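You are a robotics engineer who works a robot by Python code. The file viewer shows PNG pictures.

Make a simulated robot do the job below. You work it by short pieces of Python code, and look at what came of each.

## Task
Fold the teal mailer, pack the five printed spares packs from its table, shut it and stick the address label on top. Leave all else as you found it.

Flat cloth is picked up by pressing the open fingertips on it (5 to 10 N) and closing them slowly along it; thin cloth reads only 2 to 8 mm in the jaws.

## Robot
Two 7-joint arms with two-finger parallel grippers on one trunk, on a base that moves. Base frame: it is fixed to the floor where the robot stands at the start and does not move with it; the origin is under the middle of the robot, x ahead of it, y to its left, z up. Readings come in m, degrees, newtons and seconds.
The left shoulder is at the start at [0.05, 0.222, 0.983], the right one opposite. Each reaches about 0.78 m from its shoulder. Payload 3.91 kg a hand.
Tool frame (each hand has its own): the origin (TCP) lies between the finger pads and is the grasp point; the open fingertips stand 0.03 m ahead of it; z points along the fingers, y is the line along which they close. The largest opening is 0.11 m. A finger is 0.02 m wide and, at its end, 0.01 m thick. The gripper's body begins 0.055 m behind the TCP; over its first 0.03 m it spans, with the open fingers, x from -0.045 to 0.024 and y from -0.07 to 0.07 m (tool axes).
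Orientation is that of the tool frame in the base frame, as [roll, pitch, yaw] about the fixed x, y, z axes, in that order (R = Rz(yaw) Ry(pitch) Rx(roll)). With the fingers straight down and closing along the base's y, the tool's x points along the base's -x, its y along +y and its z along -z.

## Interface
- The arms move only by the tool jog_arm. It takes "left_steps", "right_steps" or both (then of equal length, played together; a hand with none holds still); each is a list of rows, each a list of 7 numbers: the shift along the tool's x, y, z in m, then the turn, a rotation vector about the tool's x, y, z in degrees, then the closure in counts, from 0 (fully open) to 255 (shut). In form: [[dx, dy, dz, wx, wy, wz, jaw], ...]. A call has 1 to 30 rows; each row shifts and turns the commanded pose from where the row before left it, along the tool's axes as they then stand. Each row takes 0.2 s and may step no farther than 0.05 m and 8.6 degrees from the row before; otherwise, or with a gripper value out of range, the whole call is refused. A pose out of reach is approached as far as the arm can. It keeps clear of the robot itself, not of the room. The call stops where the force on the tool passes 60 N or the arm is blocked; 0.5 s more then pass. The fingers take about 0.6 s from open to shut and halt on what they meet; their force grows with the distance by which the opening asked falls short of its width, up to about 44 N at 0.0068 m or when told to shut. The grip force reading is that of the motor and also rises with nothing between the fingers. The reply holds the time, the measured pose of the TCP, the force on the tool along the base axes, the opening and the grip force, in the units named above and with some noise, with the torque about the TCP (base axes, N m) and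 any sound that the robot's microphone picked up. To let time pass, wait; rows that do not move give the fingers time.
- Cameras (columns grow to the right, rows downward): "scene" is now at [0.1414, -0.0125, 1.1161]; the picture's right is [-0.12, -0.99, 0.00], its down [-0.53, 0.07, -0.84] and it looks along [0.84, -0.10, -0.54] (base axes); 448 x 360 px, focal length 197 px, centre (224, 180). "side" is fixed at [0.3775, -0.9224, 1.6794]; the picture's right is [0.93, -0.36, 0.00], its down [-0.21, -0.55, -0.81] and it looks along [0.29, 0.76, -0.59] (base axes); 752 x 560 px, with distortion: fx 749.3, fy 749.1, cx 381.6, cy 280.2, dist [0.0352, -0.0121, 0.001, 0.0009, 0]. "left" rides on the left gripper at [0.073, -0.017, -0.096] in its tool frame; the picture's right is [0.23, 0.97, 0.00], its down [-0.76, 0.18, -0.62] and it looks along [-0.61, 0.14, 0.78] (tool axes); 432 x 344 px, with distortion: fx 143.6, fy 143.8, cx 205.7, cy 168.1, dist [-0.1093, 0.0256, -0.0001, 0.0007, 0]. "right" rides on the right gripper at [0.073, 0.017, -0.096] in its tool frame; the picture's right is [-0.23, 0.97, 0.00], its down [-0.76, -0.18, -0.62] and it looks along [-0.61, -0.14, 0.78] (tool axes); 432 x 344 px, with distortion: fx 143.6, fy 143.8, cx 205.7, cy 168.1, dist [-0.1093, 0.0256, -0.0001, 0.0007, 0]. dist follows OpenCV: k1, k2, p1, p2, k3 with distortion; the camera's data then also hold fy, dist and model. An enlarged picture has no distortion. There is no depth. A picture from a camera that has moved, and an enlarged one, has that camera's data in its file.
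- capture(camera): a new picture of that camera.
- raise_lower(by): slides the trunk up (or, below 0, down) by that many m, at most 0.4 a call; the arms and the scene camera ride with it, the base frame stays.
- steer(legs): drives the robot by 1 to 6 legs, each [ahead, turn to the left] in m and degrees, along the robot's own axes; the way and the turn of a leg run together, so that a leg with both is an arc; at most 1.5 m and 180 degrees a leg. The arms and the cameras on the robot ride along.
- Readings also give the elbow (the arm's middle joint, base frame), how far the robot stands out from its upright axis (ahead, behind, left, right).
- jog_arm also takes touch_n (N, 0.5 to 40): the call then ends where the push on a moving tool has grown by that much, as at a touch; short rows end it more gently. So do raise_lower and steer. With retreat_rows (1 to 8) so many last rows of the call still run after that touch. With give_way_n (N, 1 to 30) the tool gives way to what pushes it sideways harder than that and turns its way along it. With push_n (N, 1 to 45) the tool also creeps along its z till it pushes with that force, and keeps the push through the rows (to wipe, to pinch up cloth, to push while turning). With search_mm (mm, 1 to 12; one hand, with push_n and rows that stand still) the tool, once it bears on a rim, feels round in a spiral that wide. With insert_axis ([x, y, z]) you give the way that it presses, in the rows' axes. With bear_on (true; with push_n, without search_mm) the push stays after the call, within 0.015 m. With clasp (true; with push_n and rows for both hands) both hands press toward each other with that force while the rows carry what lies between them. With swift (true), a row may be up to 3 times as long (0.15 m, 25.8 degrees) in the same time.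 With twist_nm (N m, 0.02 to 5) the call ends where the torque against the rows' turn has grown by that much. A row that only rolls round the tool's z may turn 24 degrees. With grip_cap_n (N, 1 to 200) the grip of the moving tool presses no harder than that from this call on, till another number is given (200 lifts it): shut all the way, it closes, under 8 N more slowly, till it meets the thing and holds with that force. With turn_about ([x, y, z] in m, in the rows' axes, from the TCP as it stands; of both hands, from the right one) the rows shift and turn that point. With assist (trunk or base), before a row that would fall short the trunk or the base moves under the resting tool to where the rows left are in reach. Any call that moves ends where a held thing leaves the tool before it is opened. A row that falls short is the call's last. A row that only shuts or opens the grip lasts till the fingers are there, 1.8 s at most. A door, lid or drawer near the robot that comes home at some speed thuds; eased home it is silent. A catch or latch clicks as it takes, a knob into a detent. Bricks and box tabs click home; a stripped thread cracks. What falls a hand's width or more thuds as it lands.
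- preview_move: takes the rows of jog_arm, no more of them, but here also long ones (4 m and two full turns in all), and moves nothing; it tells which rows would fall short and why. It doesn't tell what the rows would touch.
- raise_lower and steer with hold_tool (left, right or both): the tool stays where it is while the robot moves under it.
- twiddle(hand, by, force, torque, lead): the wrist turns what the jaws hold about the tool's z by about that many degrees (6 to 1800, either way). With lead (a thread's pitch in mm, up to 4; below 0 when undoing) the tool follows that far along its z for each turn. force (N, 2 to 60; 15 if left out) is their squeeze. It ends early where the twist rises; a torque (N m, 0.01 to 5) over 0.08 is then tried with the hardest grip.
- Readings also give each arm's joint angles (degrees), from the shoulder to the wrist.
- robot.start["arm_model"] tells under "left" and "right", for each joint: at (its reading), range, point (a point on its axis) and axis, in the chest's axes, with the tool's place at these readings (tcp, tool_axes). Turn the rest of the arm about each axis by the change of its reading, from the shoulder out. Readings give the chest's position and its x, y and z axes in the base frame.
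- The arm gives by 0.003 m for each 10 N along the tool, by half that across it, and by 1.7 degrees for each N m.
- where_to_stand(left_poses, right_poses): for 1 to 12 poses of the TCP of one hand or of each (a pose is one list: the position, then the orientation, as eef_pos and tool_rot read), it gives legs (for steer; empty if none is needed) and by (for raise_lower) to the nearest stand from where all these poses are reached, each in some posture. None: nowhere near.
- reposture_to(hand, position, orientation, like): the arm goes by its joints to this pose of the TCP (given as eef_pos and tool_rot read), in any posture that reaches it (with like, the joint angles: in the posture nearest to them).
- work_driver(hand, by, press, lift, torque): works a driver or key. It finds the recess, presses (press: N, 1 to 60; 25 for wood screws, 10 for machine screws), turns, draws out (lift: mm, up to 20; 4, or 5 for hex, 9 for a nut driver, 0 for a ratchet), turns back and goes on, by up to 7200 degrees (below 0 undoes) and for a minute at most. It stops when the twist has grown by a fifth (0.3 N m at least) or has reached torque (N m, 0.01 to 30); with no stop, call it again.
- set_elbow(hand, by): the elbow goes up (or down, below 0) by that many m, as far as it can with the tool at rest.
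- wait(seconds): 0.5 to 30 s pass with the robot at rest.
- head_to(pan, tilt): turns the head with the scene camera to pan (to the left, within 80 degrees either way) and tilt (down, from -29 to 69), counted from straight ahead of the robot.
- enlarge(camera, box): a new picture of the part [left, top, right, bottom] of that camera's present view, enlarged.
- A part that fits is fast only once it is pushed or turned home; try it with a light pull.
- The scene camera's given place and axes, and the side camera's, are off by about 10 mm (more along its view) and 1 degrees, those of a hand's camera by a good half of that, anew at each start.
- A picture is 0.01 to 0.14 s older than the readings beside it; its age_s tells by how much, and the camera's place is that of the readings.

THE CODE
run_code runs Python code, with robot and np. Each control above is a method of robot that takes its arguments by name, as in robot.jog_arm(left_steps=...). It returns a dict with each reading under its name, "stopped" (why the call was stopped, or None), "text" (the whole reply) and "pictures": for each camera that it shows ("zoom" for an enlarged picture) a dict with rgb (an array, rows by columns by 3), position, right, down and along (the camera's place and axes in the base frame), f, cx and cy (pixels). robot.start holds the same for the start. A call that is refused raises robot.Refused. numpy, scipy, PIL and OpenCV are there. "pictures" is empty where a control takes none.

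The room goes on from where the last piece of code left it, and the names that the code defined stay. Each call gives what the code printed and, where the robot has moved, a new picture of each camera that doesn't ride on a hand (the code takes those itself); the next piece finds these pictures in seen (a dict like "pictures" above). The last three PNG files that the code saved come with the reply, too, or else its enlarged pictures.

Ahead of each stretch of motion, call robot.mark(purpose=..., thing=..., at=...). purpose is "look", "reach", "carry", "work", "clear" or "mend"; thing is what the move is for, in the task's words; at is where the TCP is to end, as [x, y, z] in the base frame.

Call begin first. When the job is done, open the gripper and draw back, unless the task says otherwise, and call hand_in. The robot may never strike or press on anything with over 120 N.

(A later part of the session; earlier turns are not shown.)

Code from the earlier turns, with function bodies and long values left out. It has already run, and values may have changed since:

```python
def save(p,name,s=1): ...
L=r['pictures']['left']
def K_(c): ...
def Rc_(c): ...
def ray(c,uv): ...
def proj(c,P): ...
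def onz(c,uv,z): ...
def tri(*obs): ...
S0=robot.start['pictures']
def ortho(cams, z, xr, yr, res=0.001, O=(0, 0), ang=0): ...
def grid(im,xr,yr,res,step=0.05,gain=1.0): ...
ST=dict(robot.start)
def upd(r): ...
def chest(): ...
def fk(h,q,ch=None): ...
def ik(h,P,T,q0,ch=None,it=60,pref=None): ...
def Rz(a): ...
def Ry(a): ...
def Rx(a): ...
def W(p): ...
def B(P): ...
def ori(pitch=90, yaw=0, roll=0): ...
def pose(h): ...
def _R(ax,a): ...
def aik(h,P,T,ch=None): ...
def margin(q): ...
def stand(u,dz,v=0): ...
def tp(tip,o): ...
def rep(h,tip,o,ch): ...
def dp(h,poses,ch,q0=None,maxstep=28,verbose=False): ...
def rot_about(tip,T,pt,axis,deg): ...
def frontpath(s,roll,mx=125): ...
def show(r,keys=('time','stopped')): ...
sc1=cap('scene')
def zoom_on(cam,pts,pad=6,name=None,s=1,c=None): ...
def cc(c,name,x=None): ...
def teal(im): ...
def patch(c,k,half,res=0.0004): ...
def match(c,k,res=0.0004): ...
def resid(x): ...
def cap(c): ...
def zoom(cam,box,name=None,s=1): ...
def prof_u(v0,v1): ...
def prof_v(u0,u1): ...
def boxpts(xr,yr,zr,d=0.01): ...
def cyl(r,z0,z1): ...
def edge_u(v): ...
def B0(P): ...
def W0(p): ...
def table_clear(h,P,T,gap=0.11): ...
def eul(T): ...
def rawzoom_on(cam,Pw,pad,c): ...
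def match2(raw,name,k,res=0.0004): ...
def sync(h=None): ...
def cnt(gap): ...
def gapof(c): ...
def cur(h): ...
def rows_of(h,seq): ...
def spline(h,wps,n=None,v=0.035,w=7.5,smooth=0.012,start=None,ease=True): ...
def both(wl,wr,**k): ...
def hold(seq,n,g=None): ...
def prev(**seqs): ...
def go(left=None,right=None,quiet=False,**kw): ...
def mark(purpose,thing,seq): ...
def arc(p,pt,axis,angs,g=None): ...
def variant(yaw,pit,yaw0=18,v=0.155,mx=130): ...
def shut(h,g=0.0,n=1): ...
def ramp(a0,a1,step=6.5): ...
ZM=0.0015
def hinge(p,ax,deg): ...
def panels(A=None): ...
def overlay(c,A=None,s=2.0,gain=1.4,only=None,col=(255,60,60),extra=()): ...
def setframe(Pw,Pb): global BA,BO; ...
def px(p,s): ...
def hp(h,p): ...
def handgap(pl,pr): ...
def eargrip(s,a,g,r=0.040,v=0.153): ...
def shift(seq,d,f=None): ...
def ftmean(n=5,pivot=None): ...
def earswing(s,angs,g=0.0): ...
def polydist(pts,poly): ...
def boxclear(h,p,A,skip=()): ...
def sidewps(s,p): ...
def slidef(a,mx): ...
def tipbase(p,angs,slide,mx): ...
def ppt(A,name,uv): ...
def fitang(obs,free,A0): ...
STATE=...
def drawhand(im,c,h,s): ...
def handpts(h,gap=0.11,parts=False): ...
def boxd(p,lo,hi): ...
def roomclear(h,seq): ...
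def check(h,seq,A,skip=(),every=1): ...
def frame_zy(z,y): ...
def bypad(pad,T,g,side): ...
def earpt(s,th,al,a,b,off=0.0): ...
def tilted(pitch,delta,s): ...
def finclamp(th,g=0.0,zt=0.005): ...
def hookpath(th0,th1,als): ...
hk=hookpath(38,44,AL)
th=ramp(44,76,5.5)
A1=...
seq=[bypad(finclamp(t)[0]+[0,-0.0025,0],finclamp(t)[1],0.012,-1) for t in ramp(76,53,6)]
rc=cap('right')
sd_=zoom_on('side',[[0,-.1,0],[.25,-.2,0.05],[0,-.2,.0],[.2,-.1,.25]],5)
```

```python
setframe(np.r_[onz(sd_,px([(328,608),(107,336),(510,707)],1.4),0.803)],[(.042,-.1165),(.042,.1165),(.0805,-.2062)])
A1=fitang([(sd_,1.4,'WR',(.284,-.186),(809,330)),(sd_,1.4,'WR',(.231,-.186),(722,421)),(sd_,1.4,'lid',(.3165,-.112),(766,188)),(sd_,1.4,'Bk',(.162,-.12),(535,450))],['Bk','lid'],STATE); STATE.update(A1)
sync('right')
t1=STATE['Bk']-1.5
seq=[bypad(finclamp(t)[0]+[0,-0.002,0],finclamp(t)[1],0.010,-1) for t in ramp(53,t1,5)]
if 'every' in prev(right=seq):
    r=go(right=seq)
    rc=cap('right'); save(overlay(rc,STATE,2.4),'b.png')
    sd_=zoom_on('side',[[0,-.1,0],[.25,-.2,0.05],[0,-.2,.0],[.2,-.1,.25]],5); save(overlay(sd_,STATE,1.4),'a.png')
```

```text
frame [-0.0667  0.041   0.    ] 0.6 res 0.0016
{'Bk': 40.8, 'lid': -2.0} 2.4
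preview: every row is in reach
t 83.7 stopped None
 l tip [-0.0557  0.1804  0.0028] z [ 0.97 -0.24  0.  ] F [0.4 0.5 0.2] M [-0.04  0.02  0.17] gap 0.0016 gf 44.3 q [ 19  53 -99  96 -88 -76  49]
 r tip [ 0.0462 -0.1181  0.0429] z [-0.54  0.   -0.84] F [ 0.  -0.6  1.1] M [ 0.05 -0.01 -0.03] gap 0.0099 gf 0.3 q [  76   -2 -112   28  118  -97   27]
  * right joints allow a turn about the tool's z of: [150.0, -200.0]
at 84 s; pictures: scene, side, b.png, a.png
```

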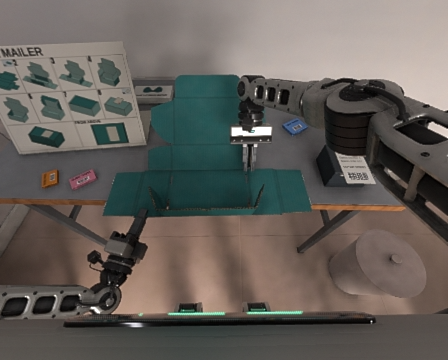

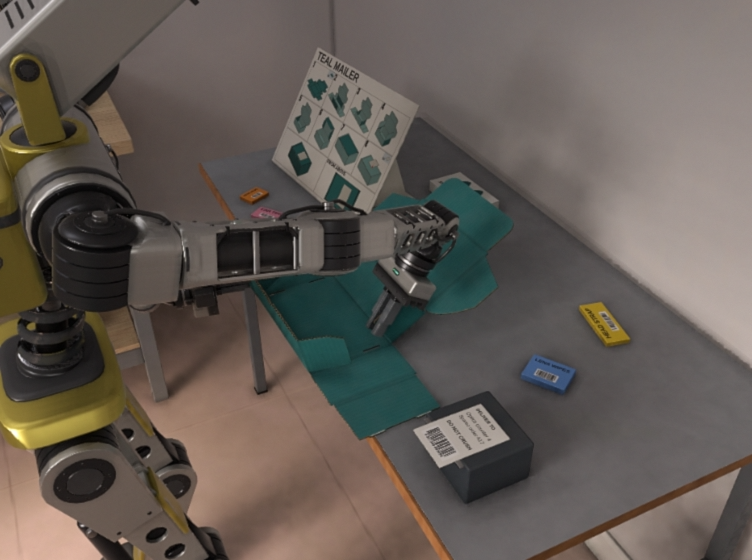

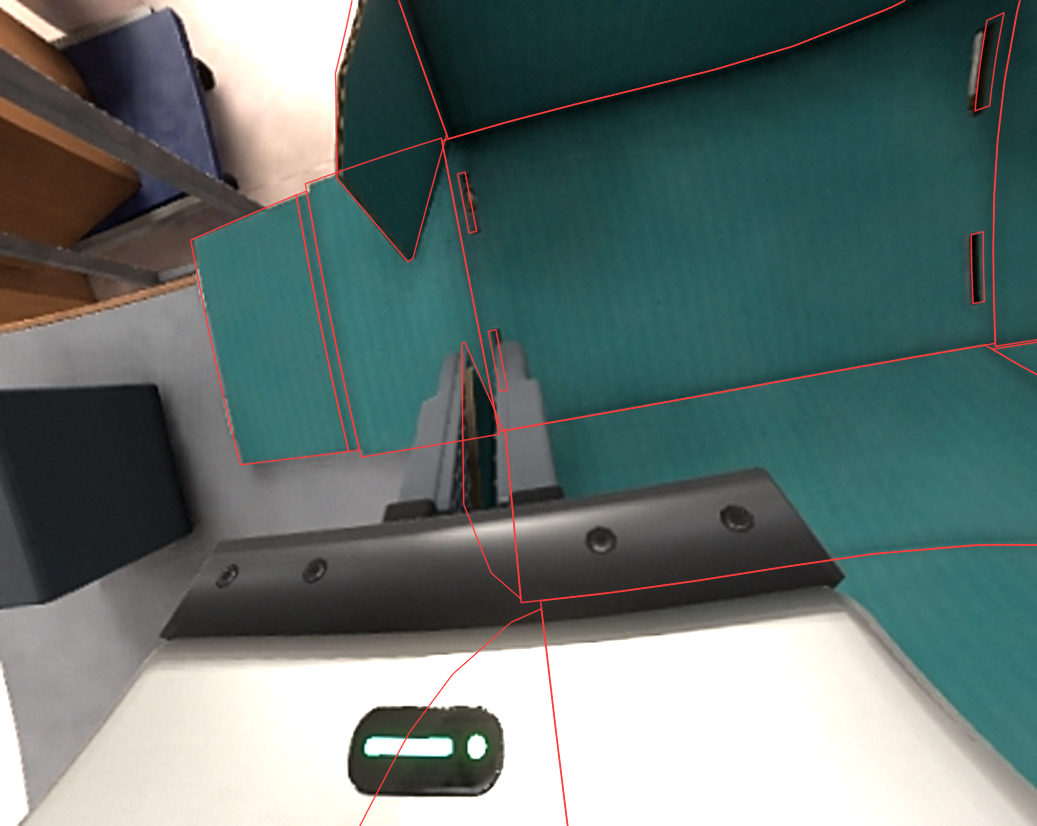

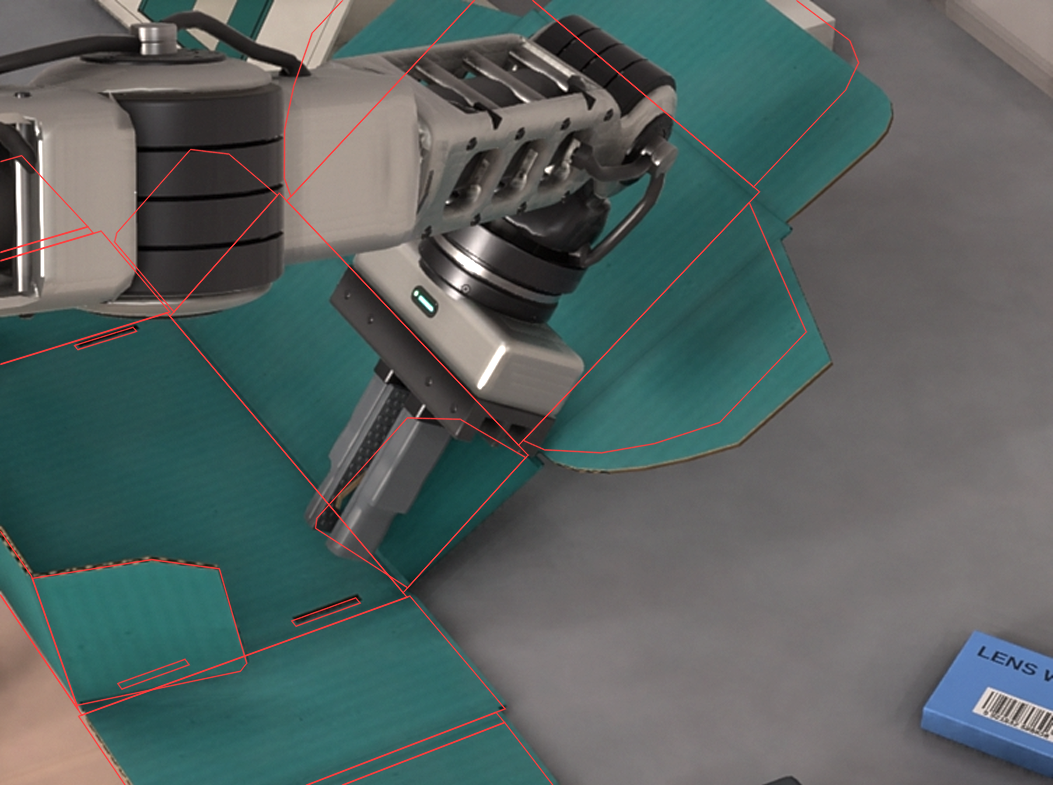

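```python
A1=fitang([(sd_,1.4,'WR',(.284,-.186),(831,364)),(sd_,1.4,'WR',(.231,-.186),(739,443)),(sd_,1.4,'lid',(.3165,-.112),(791,229)),(sd_,1.4,'Bk',(.162,-.12),(543,463))],['Bk','lid'],STATE); STATE.update(A1)
for pf in (74,72,70):
    PF=pf; p=finclamp(STATE['Bk']-0.5); seq=spline('right',[(bypad(p[0]+[0,-0.002,0],p[1],0.010,-1))],w=4)
    prev(right=seq); print(pf,boxclear('right',finclamp(88),dict(STATE,Bk=88,lid=0),skip=[('fing','BR'),('fing','base'),('fing','OR'),'FR']),boxclear('right',finclamp(88),dict(STATE,Bk=88,lid=0),skip=[('fing','BR'),('fing','base'),('fing','OR'),'F']))
```

```text
{'Bk': 33.4, 'lid': -2.7} 2.6
preview: right hand would fall short: row 2 (row 2: the arm is stretched; short by 0.004 m and 3.0 degrees; the last pose is in reach with the trunk moved by -0.1 m; with assist the robot looks for a place from which the rows are in reach)
74 (0.0047, 'cam', 'F') (0.0032, 'body', 'FR')
preview: right hand would fall short: row 2 (row 2: the arm is stretched; short by 0.004 m and 2.0 degrees; the last pose is in reach with the trunk moved by -0.05 m; with assist the robot looks for a place from which the rows are in reach)
72 (0.0013, 'cam', 'F') (0.0017, 'body', 'FR')
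preview: every row is in reach
70 (0.0011, 'cam', 'F') (0.0006, 'cam', 'FR')
at 84 s; pictures: scene, side
```

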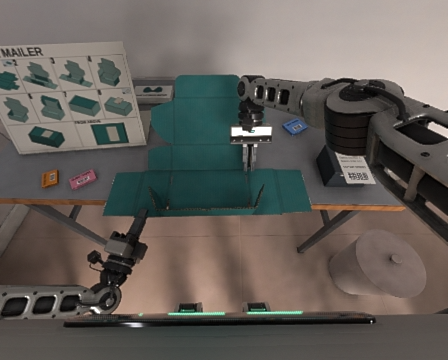

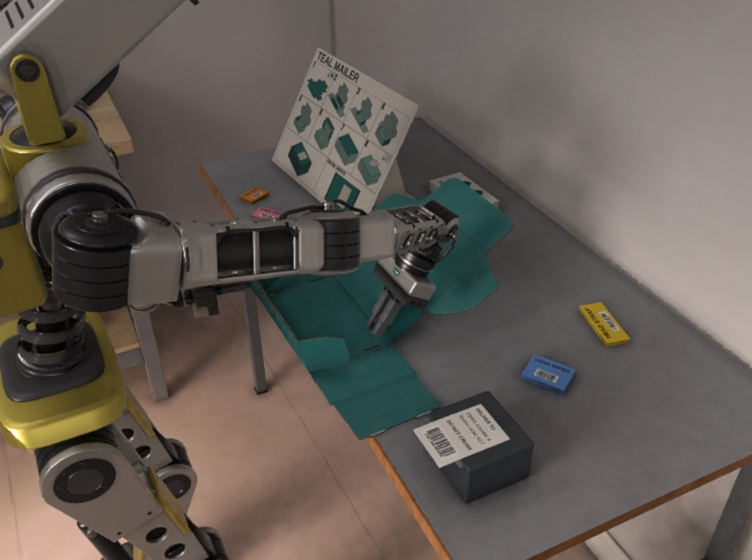

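```python
PF=76; DU=-0.026
sync('left'); cl=cur('left')
p=finclamp(STATE['Bk']-0.5); e=bypad(p[0]+[DU,-0.002,0],p[1],0.010,-1)
n=5
sq=dict(left=spline('left',[(cl[0]+[DU,0,0],None,0.0)],n=n),right=spline('right',[e],n=n))
if 'every' in prev(**sq):
    mark('mend','teal mailer: right back ear',sq['right'])
    r=go(**sq); BO=W([DU,0,0])
    rc=cap('right'); save(overlay(rc,STATE,2.4),'b.png')
    sd_=zoom_on('side',[[0,-.1,0],[.25,-.2,0.05],[0,-.2,.0],[.2,-.1,.25]],5); save(overlay(sd_,STATE,1.4),'a.png')
```

```text
preview: every row is in reach
t 85.7 stopped None
 l tip [-0.0817  0.1803  0.0016] z [ 0.97 -0.25 -0.  ] F [ 0.2  0.2 -0.6] M [0.04 0.11 0.12] gap 0.0016 gf 43.8 q [  16   53 -100   97  -90  -79   48]
 r tip [ 0.0243 -0.1184  0.047 ] z [-0.66 -0.   -0.75] F [ 0.2 -0.9  0. ] M [ 0.03  0.04 -0.03] gap 0.0099 gf 1.3 q [  71  -12 -113    6  119 -108   17]
  * left joints allow a turn about the tool's z of: [220.0, -120.0]
  * right joints allow a turn about the tool's z of: [150.0, -190.0]
  ! right off by [-0.0013 -0.0013  0.0001] 0.1 deg
at 86 s; pictures: scene, side, b.png, a.png
```

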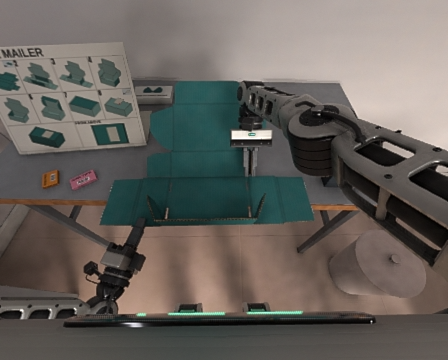

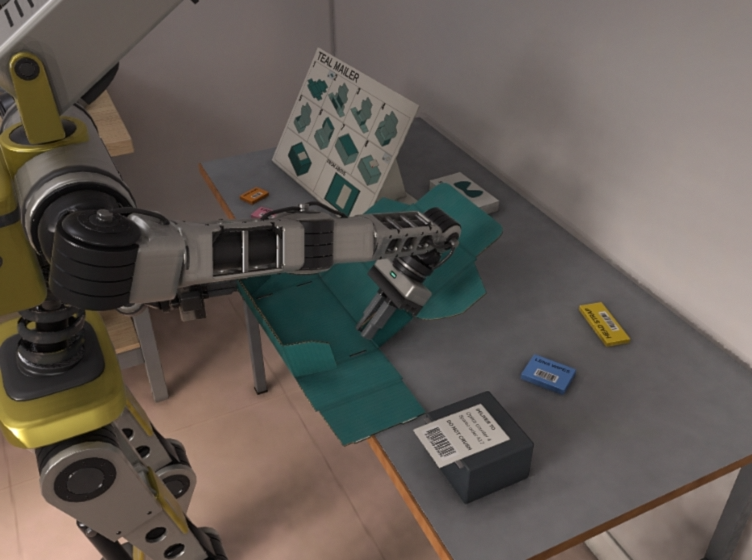

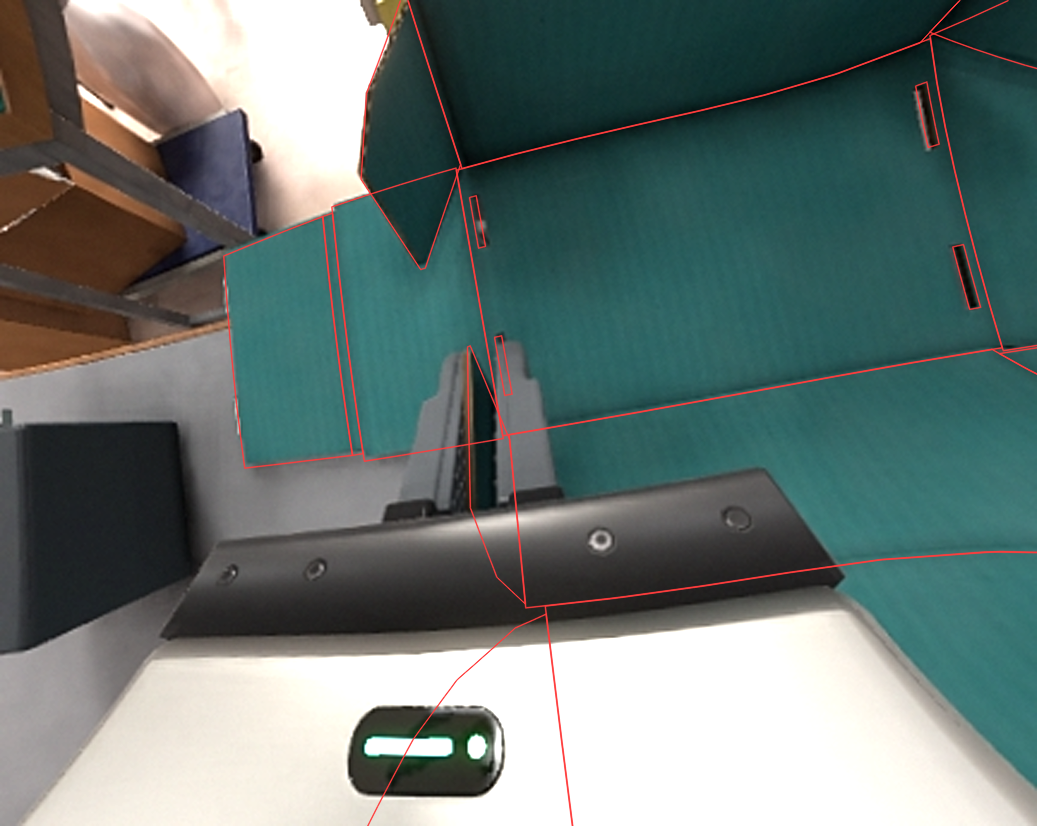

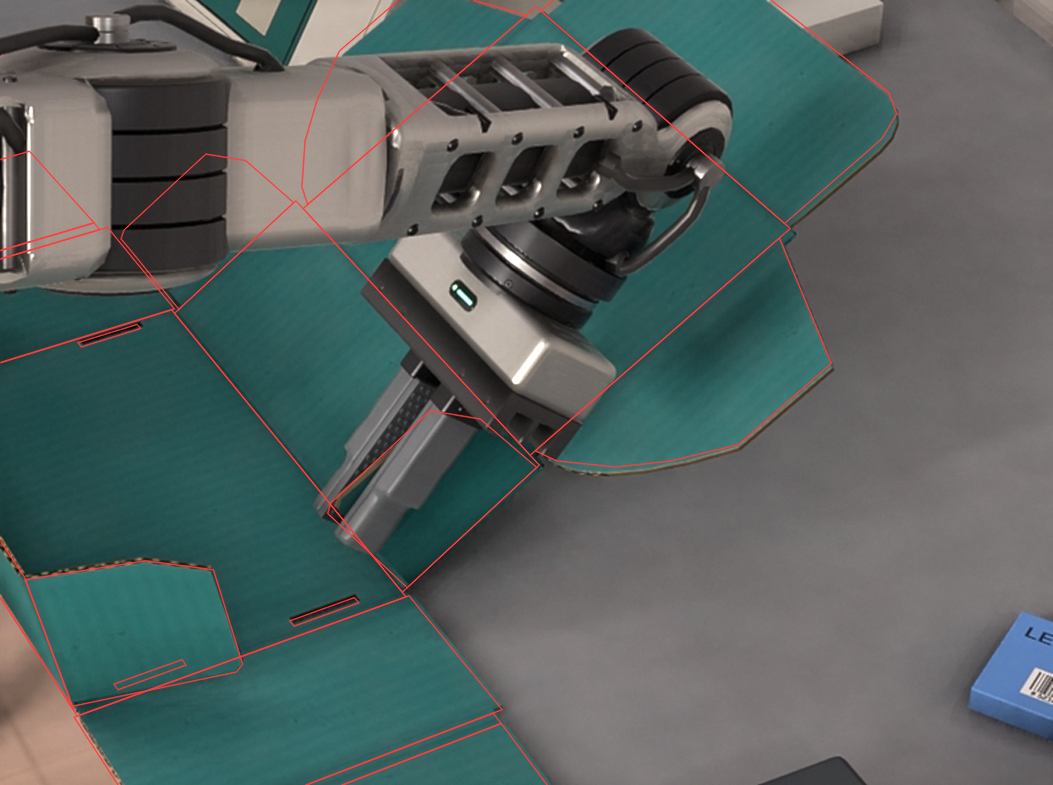

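```python
t0=STATE['Bk']-0.5
p=finclamp(t0); cl_=[(p[0]+[0,0.0003,0],p[1],0.0)]*2
mark('work','teal mailer: back wall',[finclamp(88)])
r=go(right=cl_,quiet=True); print(r['right_finger_gap'])
seq=[finclamp(t) for t in ramp(t0,86.5,5.5)]
r=go(right=seq)
r=go(right=[seq[-1]]*3,push_n=10,bear_on=True)
STATE.update(Bk=88,lid=-2.5,BR=90)
sd_=zoom_on('side',[[-.1,.3,0],[.2,-.3,0],[-.1,-.3,.0],[.1,.2,.33]],5); save(overlay(sd_,STATE,1.4),'a.png')
save(overlay(cap('left'),STATE,2.4),'b.png')
```

```text
! right off by [-0.0006  0.0015 -0.0004] 0.2 deg
0.0023
t 88.9 stopped None
 l tip [-0.0541  0.1809  0.0023] z [ 0.97 -0.25  0.  ] F [ 1.7 -2.3 -1. ] M [ 0.03 -0.   -0.02] gap 0.0016 gf 43.7 q [  16   53 -100   97  -90  -79   48]
 r tip [ 0.0251 -0.1189  0.0046] z [ 0.21  0.   -0.98] F [-0.8  2.7  0. ] M [0.16 0.16 0.21] gap 0.0022 gf 43.4 q [  88   22 -126  104   63  -55   93]
  * right joints allow a turn about the tool's z of: [150.0, -280.0]
  ! right off by [-0.0008  0.001  -0.0017] 0.6 deg
t 89.7 stopped None
 l tip [-0.0544  0.1807  0.0024] z [ 0.97 -0.25  0.  ] F [ 0.6 -2.3 -1. ] M [0.03 0.01 0.05] gap 0.0016 gf 44.2 q [  16   53 -100   97  -90  -79   48]
 r tip [ 0.024  -0.1198  0.0052] z [ 0.21  0.01 -0.98] F [-5.4  0.9  9.2] M [0.18 0.04 0.18] gap 0.0022 gf 43.7 q [  88   22 -126  103   62  -55   93]
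  * left_mean force: [1.97, -2.62, -0.68]
  * right_mean force: [-3.37, 1.3, 7.02]
  * right_still pressing with: 10
  * right joints allow a turn about the tool's z of: [150.0, -270.0]
  ! right off by [-0.002   0.     -0.0012] 0.7 deg
at 90 s; pictures: scene, side, a.png, b.png
```

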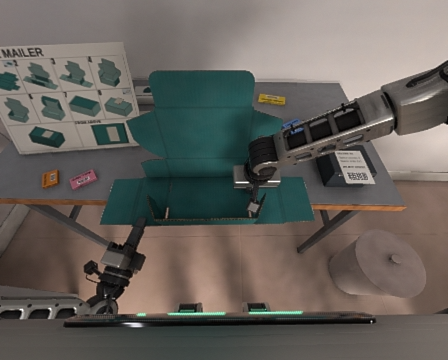

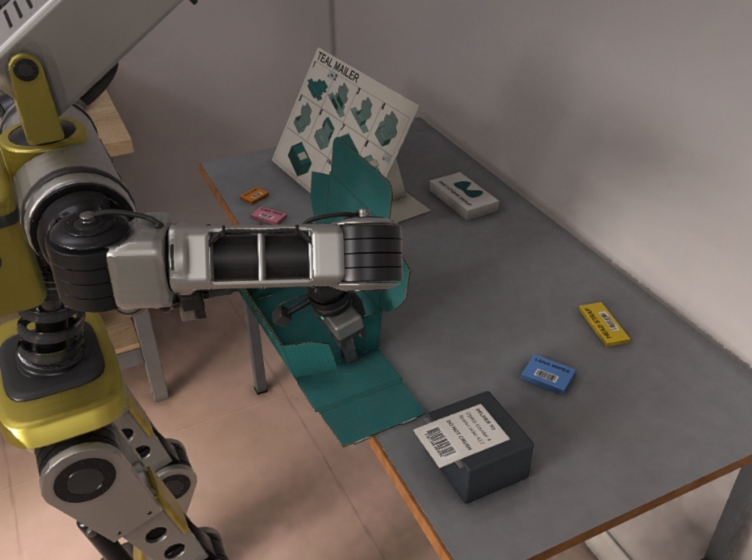

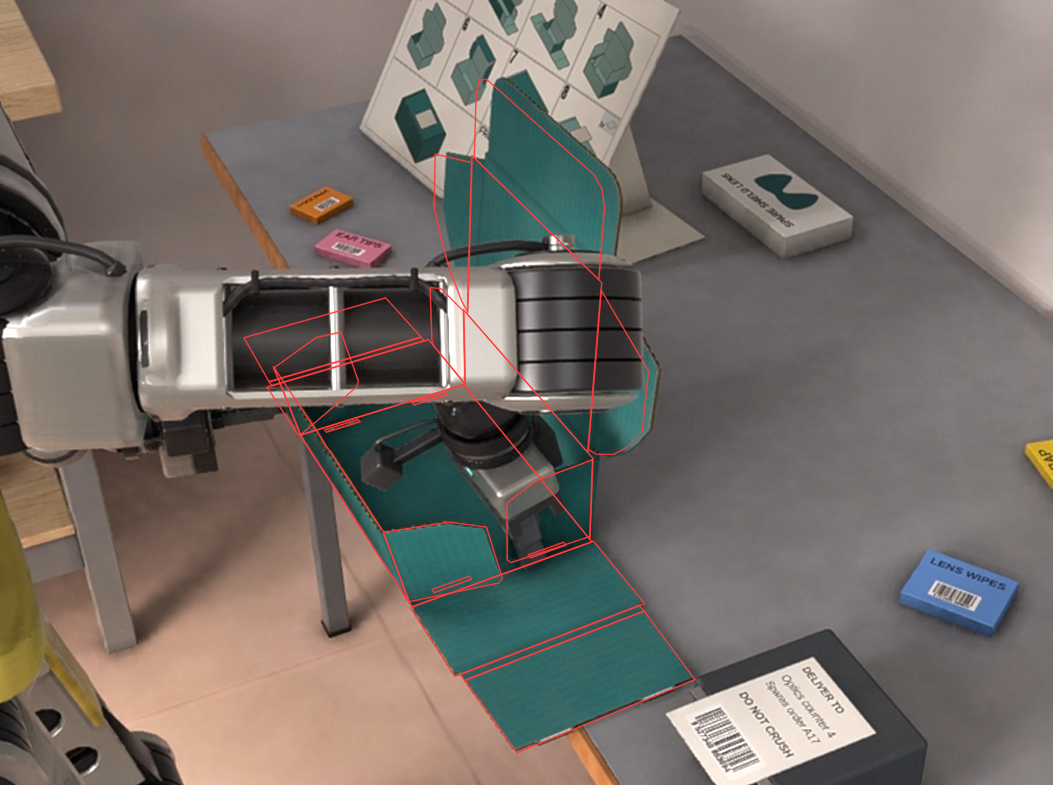

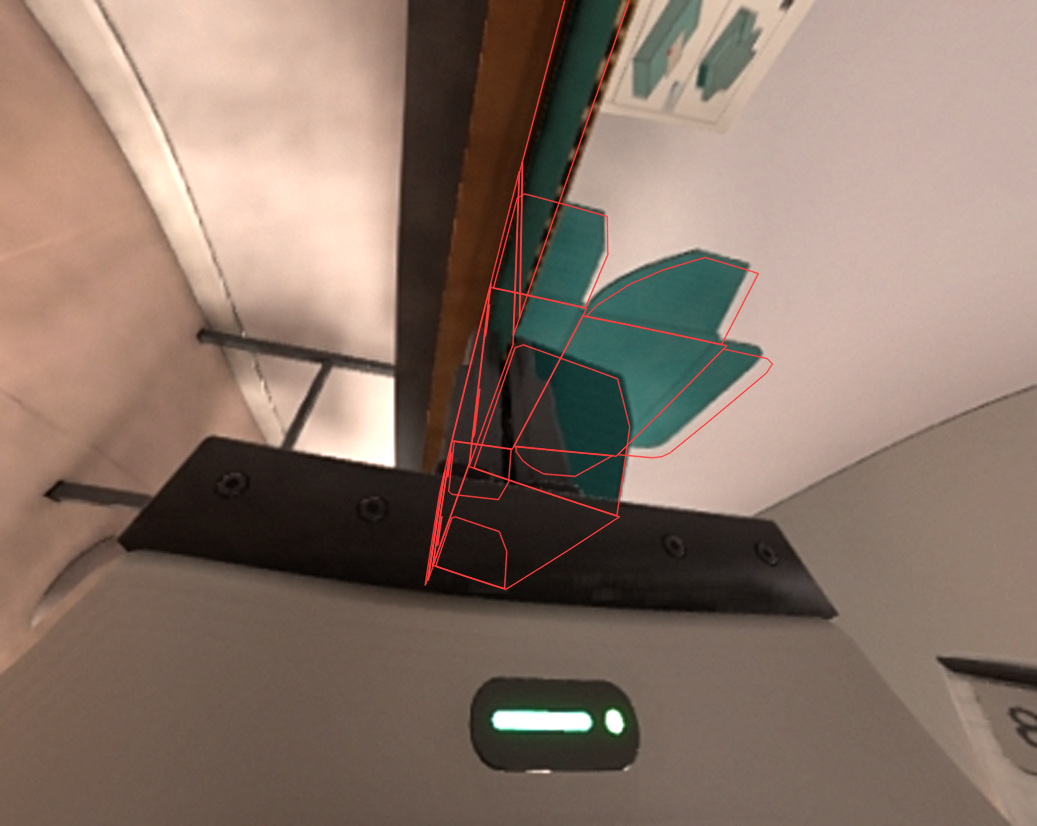

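```python
A1=fitang([(sd_,1.4,'WR',(.284,-.186),(660,368)),(sd_,1.4,'WR',(.231,-.186),(653,428)),(sd_,1.4,'WL',(.284,.186),(447,153)),(sd_,1.4,'Bk',(.162,-.12),(598,458))],['Bk','lid'],STATE); STATE.update(A1)
def fingpts(h,T,g): return (handpts(h,g,True)['fing']-[0,0,0.03])@T.T
def place(h,T,g,Q,N,mask=None):
    """tip such that the fingers just touch the plane through Q with outward normal N"""
    f=fingpts(h,T,g); f=f[np.linalg.norm(f,axis=1)<(mask or 1)]
    return (np.array(Q)-N*(f@N).min(),T,g)
def earN(s,th,al): return (earpt(s,th,al,0.05,0.04,1.0)-earpt(s,th,al,0.05,0.04,0.0))
def earpush(h,s,th,als):
    out=[]
    for al in als:
        T=Rz(s*22*np.clip((al-30)/70,0,1))@tilted(90,55,s)
        out.append(place(h,T,0.0,earpt(s,th,al,0.052,0.04),earN(s,th,al),0.03))
    return out
TH=STATE['Bk']
ALp=list(ramp(0,120,9)[:-1])+[121,126,130,133]
ep=earpush('left',1,TH,ALp); e0=earpush('left',1,TH,[0])[0]
sync('left'); c=cur('left'); st=(c[0],c[1],0.028)
wps=[([-0.099,0.195,0.003],(0,-24,90),0.03),([-0.098,0.21,0.045],(18,-36,62),0.02),([0.02,0.222,0.065],(35,-68,-25),0.0),(e0[0]+[0.010,0.045,0.008],e0[1],0.0),(e0[0]+[0.010,0.0,0.0],e0[1],0.0)]
ap=[st]+spline('left',wps,start=st,v=0.03,w=8,smooth=0.010)
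check('left',ap,STATE)
check('left',ep,lambda i:dict(STATE,BL=ALp[i]),skip=[('fing','BL')])
TG=Rz(14)@tilted(90,90,1); print(TG.round(2))
gi=(np.array([-0.052,0.266,0.0012]),TG,0.0)
e1=earpush('left',1,TH,[100,70]);
wps=[(e1[0][0],e1[0][1],0.0),(e1[1][0]+[0,0.02,0.005],None,0.0),([-0.03,0.26,0.06],Rz(22)@tilted(90,62,1),0.02),([-0.062,0.318,0.04],Rz(16)@tilted(90,78,1),0.035),([-0.064,0.314,0.004],TG,0.035),(gi[0],TG,0.028)]
tg=spline('left',wps,start=ep[-1],v=0.03,w=8,smooth=0.010)
check('left',tg,dict(STATE,BL=68),skip=[('fing','BL')])
PH=ramp(0,90,7); up=arc(gi,[0,.1235,ZM],[1,0,0],PH)
check('left',up,lambda i:dict(STATE,BL=85,FL=85,OL=PH[i],Bk=70),skip=[('fing','IL')])
prev(left=ap+ep); prev(left=ap[::3]+ep[::4]+tg+up)
print(min(handgap(p,cur('right')) for p in ep+up))
```

```text
{'Bk': 84.4, 'lid': -1.7} 1.4
left 27 [] table 0.0314 card 0.087 disp 0.518
left 18 [] table 0.0319 card 0.100 disp 0.434
[[-0.97 -0.    0.24]
 [-0.24  0.   -0.97]
 [ 0.   -1.   -0.  ]]
left 14 [] table 0.0353 card 0.186 disp 0.447
left 14 [] table 0.0353 card 0.237 disp 0.441
preview: left hand would fall short: row 10, 11, 12, 13, 14, 15, 16, 17, 18, 19, 20, 21, 22, 23, 24, 25, 26, 27 (row 10: joint 7 at its end (1 is at the shoulder); short by 0.025 m and 14.0 degrees; another posture of the arm reaches the last pose; with assist the robot looks for a place from which the rows are in reach)
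preview: left hand would fall short: row 5, 6, 7, 8, 9, 10, 11, 28 (row 5: joint 7 at its end (1 is at the shoulder); short by 0.077 m and 44.0 degrees; another posture of the arm reaches the last pose; with assist the robot looks for a place from which the rows are in reach)
0.13462877407713564
at 90 s; pictures: scene, side
```

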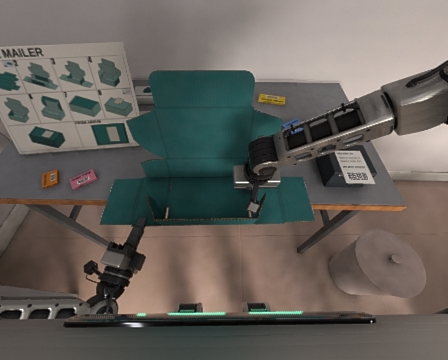

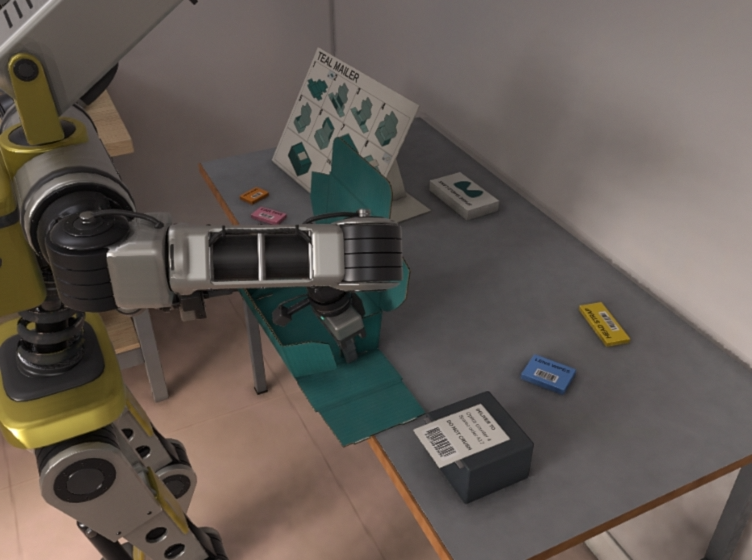

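```python
for mid1,mid2 in (((26,-30,62),(50,-60,-20)),((32,-28,60),(58,-55,-10))):
    wps=[([-0.099,0.195,0.003],(0,-24,90),0.03),([-0.098,0.21,0.042],mid1,0.02),([0.02,0.222,0.055],mid2,0.0),(e0[0]+[0.010,0.045,0.008],e0[1],0.0),(e0[0]+[0.010,0.0,0.0],e0[1],0.0)]
    ap=[st]+spline('left',wps,start=st,v=0.03,w=8,smooth=0.010)
    check('left',ap,STATE)
    t=prev(left=ap+ep); t2=prev(left=ap[::2]+ep[::4]+tg[::2]+up[::2])
    if 'every' in t: break
print(dp('left',[tp(*p[:2]) for p in ap+ep+tg+up],chest(),np.array(ST['left_joint angles']))[1].round(0)[::4])
```

```text
left 26 [] table 0.0314 card 0.087 disp 0.518
preview: every row is in reach
preview: every row is in reach
[[-38.  -1.  10.  97. -36.  39. -55.]
 [-51.  23.   3. 110. -22.  26. -44.]
 [-56.  53.   3. 127.  23.  -5. -44.]
 [-35.  61.   0. 125.  59. -31. -36.]
 [ -4.  56. -10. 108.  82. -59. -26.]
 [ 23.  50. -27.  81.  99. -73. -15.]
 [ 39.  41. -42.  58. 111. -79.  -7.]
 [ 30.  44. -37.  70. 109. -76.  -2.]
 [ 16.  48. -28.  87. 105. -65.   9.]
 [  5.  48. -23. 101.  94. -53.  24.]
 [  4.  43. -23. 104.  84. -51.  33.]
 [  3.  41. -20. 104.  83. -54.  32.]
 [-10.  48.  -3.  99. 102. -61.  13.]
 [-19.  50.   7.  80. 127. -78. -16.]
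 [  2.  41. -14.  45. 139. -99. -38.]
 [-16.  44.   7.  82. 121. -81. -19.]
 [-22.  45.  18. 119.  89. -77.  14.]
 [  6.  50. -12. 139.  59. -95.  51.]]
at 90 s; pictures: scene, side
```

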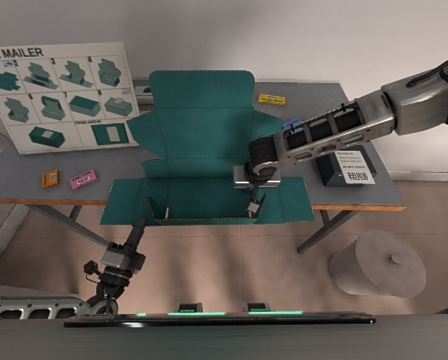

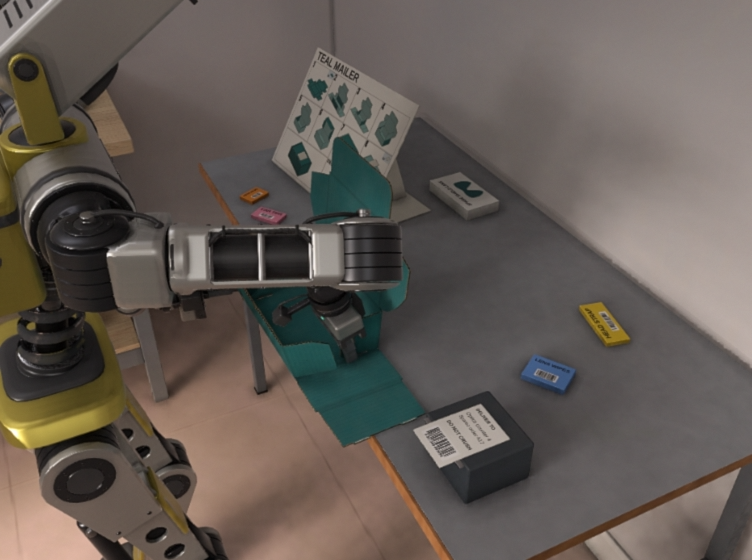

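```python
print('bench foot',onz(cc(L,'left'),(557/1.8,162/1.8),0.0),'bench top corner if z=.8',onz(cc(S0['scene'],'scene'),(0,0),0.8)*0, onz(cc(sc1,'scene'),(77,295),0.15))
mark('reach','teal mailer: left back ear',ap)
r=go(left=ap)
mark('work','teal mailer: left back ear',ep)
r=go(left=ep)
STATE['BL']=133
sc=zoom_on('scene',[[-.1,.3,0],[.1,-.15,0],[-.1,-.15,.1],[.1,.2,.2]],5); save(overlay(sc,STATE,2.4),'a.png')
save(overlay(cap('left'),STATE,2.4),'b.png')
```

```text
bench foot [0.3437 0.8882 0.    ] bench top corner if z=.8 [-0. -0.  0.] [0.3586 0.7913 0.15  ]
t 95.9 stopped None
 l tip [0.1043 0.1729 0.0406] z [-0.   -0.82 -0.57] F [0.7 0.1 0.2] M [-0.02 -0.01  0.01] gap 0.0000 gf 29.5 q [ 58  48 -86  60 144 -64 -16]
 r tip [ 0.0265 -0.1197  0.0055] z [ 0.21  0.   -0.98] F [-3.   0.1  8.6] M [0.16 0.08 0.09] gap 0.0022 gf 44.8 q [  87   22 -126  103   63  -55   93]
  * right_still pressing with: 10
  * left joints allow a turn about the tool's z of: [160.0, -190.0]
  ! left off by [-0.0022  0.001   0.0006] 0.2 deg
t 99.7 stopped None
 l tip [0.0356 0.0935 0.0467] z [ 0.31 -0.76 -0.57] F [-0.5  0.3  0.8] M [-0.01 -0.03  0.04] gap 0.0000 gf 29.8 q [ 57  62 -98 104 129 -14  16]
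 r tip [ 0.0267 -0.1194  0.0054] z [ 0.21  0.   -0.98] F [-1.2  0.3 10.1] M [0.11 0.15 0.06] gap 0.0022 gf 44.0 q [  87   22 -126  103   63  -55   93]
  * right_still pressing with: 10
  * left joints allow a turn about the tool's z of: [200.0, -180.0]
  ! left off by [-0.0029  0.0018  0.001 ] 0.2 deg
at 100 s; pictures: scene, side, a.png, b.png
```

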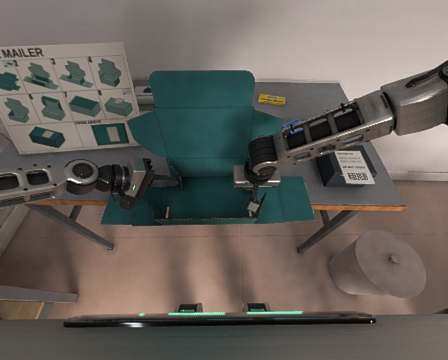

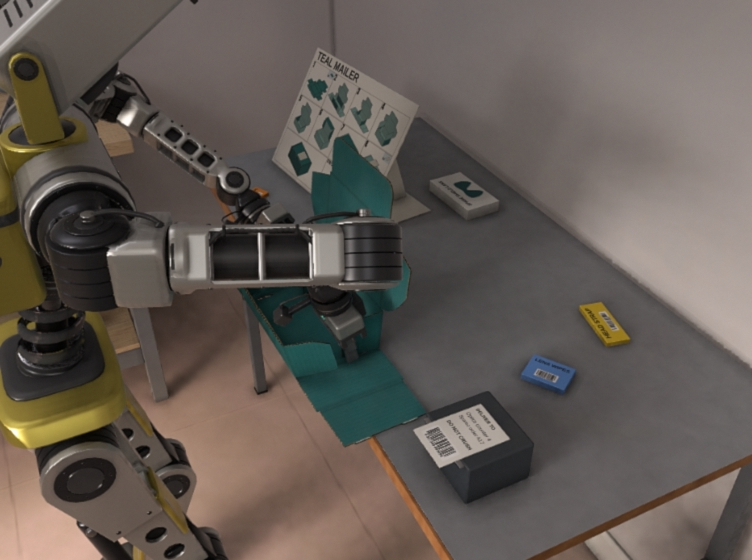

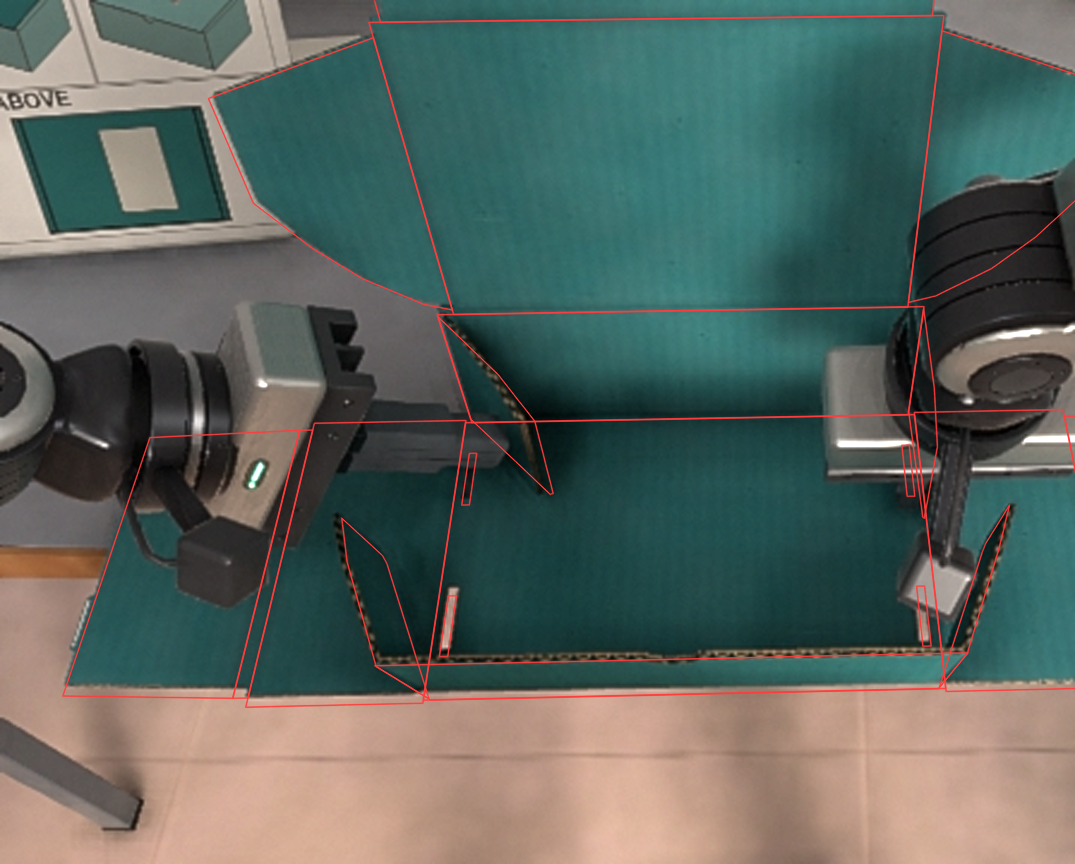

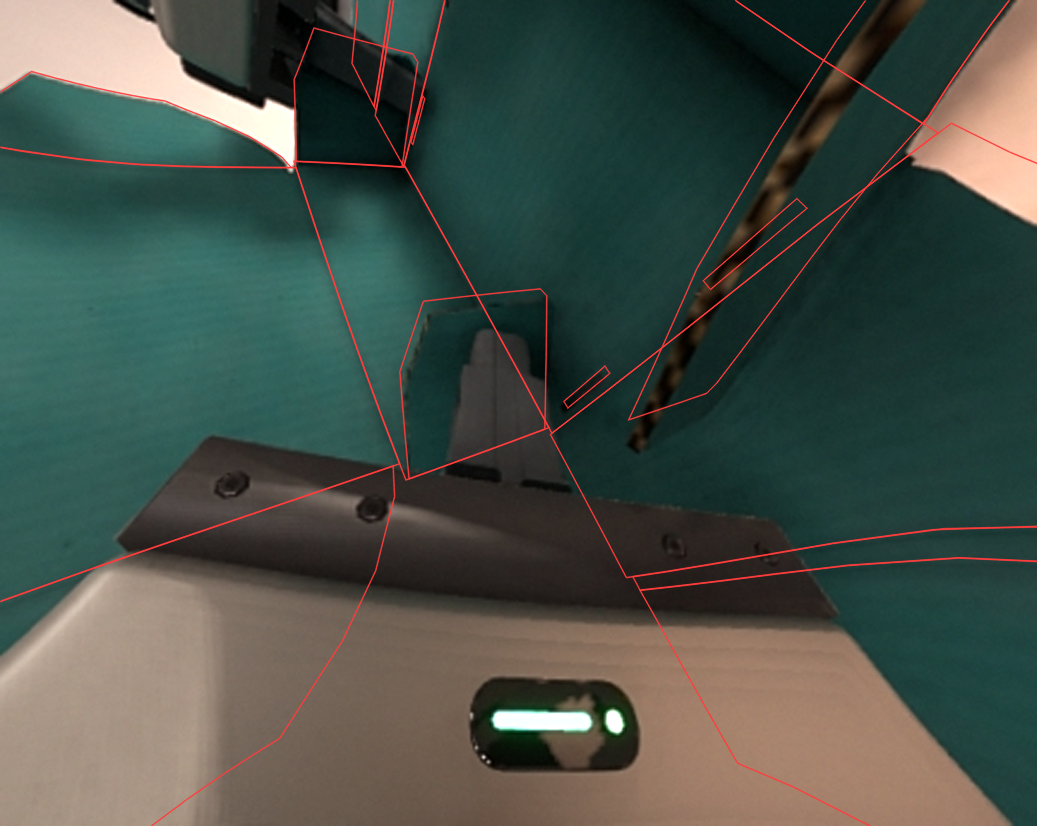

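```python
setframe(onz(sc,px([(450,619),(469,476),(250,695),(946,686),(66,687)],2.4),0.803),[(-.042,.1165),(.042,.1165),(-.0805,.2062),(-.0805,-.1235),(-.073,.2935)])
sync('left')
al2=np.arange(131,156,4.); ep2=earpush('left',1,TH,al2)
check('left',ep2,lambda i:dict(STATE,BL=al2[i]),skip=[('fing','BL')])
r=go(left=ep2,touch_n=3)
sc=zoom_on('scene',[[-.1,.3,0],[.1,-.15,0],[-.1,-.15,.1],[.1,.2,.2]],5); save(overlay(sc,STATE,2.4),'a.png')
```

```text
frame [-0.0902  0.0398  0.    ] 0.35 res 0.0018
left 7 [] table 0.0359 card 0.177 disp 0.419
t 101.5 stopped None
 l tip [0.0511 0.0754 0.0437] z [ 0.31 -0.76 -0.57] F [-1.3  1.3 -1. ] M [ 0.02 -0.    0.  ] gap 0.0000 gf 29.2 q [  61   57 -101  101  131  -13   16]
 r tip [ 0.0249 -0.1187  0.0054] z [ 0.21  0.   -0.98] F [-1.9  0.  11.3] M [ 0.11  0.17 -0.07] gap 0.0022 gf 44.0 q [  87   22 -126  103   62  -55   94]
  * right_still pressing with: 10
  * left joints allow a turn about the tool's z of: [210.0, -180.0]
  ! left off by [ 0.0005 -0.0024 -0.0008] 0.3 deg
at 102 s; pictures: scene, side, a.png
```

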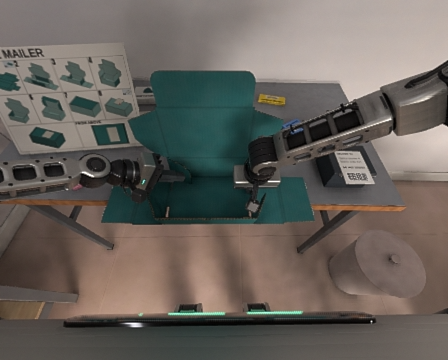

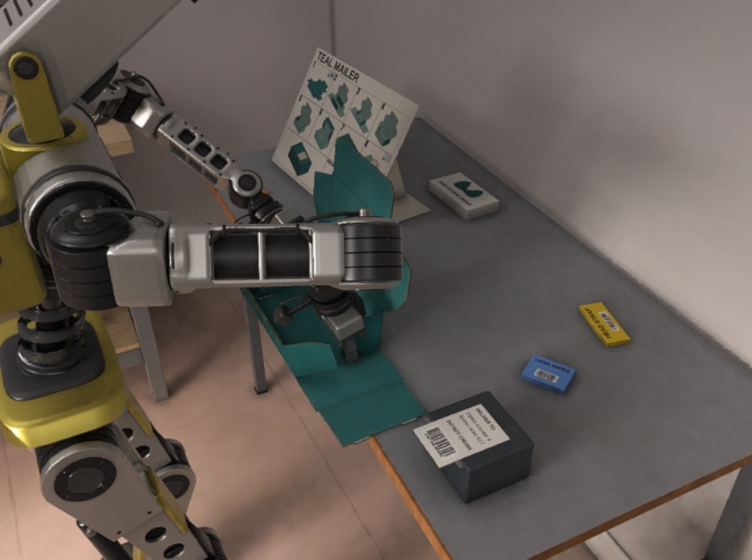

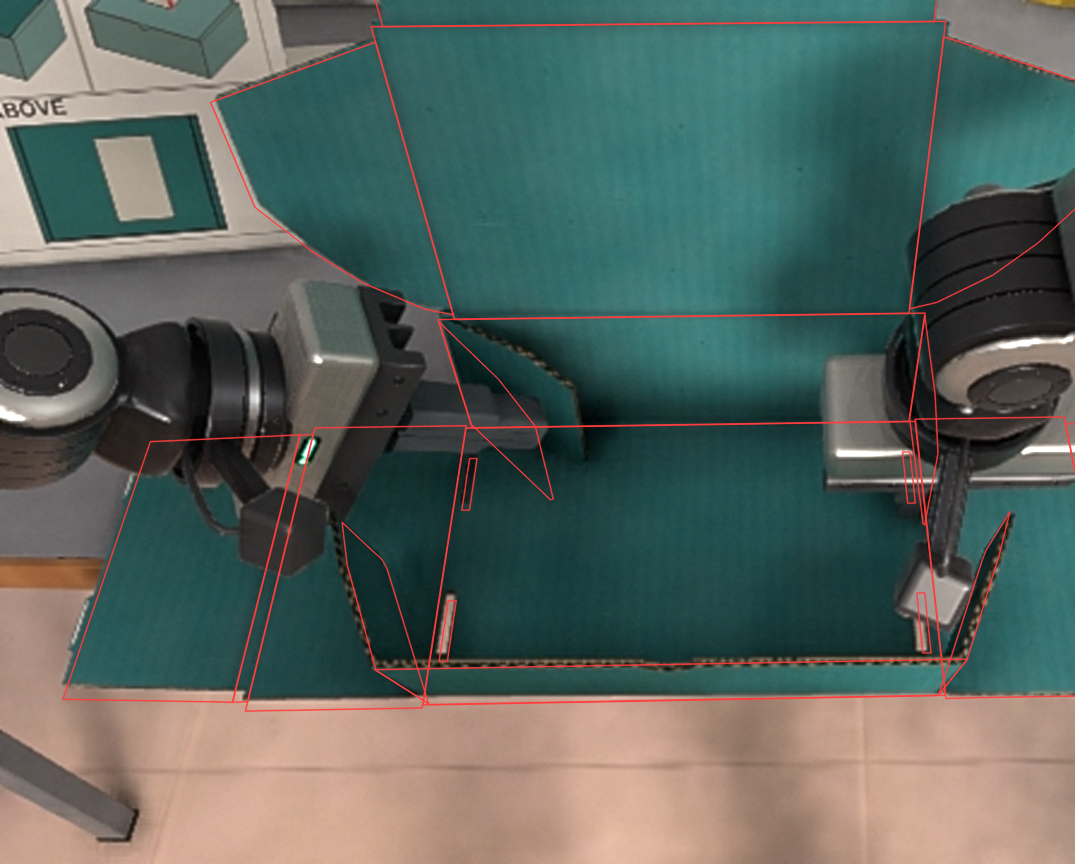

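```python
setframe(onz(sc,px([(446,626),(247,694),(946,693),(65,685),(921,621)],2.4),0.803),[(-.042,.1165),(-.0805,.2062),(-.0805,-.1235),(-.073,.2935),(-.042,-.1165)])
A1=fitang([(sc,2.4,'BL',(.144,.1945),(573,386)),(sc,2.4,'BL',(.086,.1945),(585,452))],['BL'],dict(STATE,BL=150))
sync('left')
ep3=earpush('left',1,TH,[146,135,122,108,95,85,76,70])
seq=[(p[0]+earN(1,TH,a)*0.0,p[1],0.0) for p,a in zip(ep3,[146,135,122,108,95,85,76,70])]
mark('clear','teal mailer: left back ear',seq)
r=go(left=seq)
sc=zoom_on('scene',[[-.1,.3,0],[.1,-.15,0],[-.1,-.15,.1],[.1,.2,.2]],5); save(overlay(sc,dict(STATE,BL=85),2.4),'a.png')
```

```text
frame [-0.0876  0.0394  0.    ] -0.42 res 0.0022
{'BL': 154.1} 3.0
t 104.2 stopped None
 l tip [0.0385 0.1499 0.045 ] z [ 0.18 -0.8  -0.57] F [-0.3  0.   0. ] M [ 0.02 -0.    0.  ] gap 0.0000 gf 29.2 q [ 52  62 -86  90 140 -38  -4]
 r tip [ 0.0239 -0.1179  0.0054] z [ 0.21  0.01 -0.98] F [-1.5  0.4 12.1] M [ 0.11  0.16 -0.04] gap 0.0022 gf 44.2 q [  87   22 -126  103   62  -55   94]
  * right_still pressing with: 10
  * left joints allow a turn about the tool's z of: [180.0, -190.0]
at 104 s; pictures: scene, side, a.png
```

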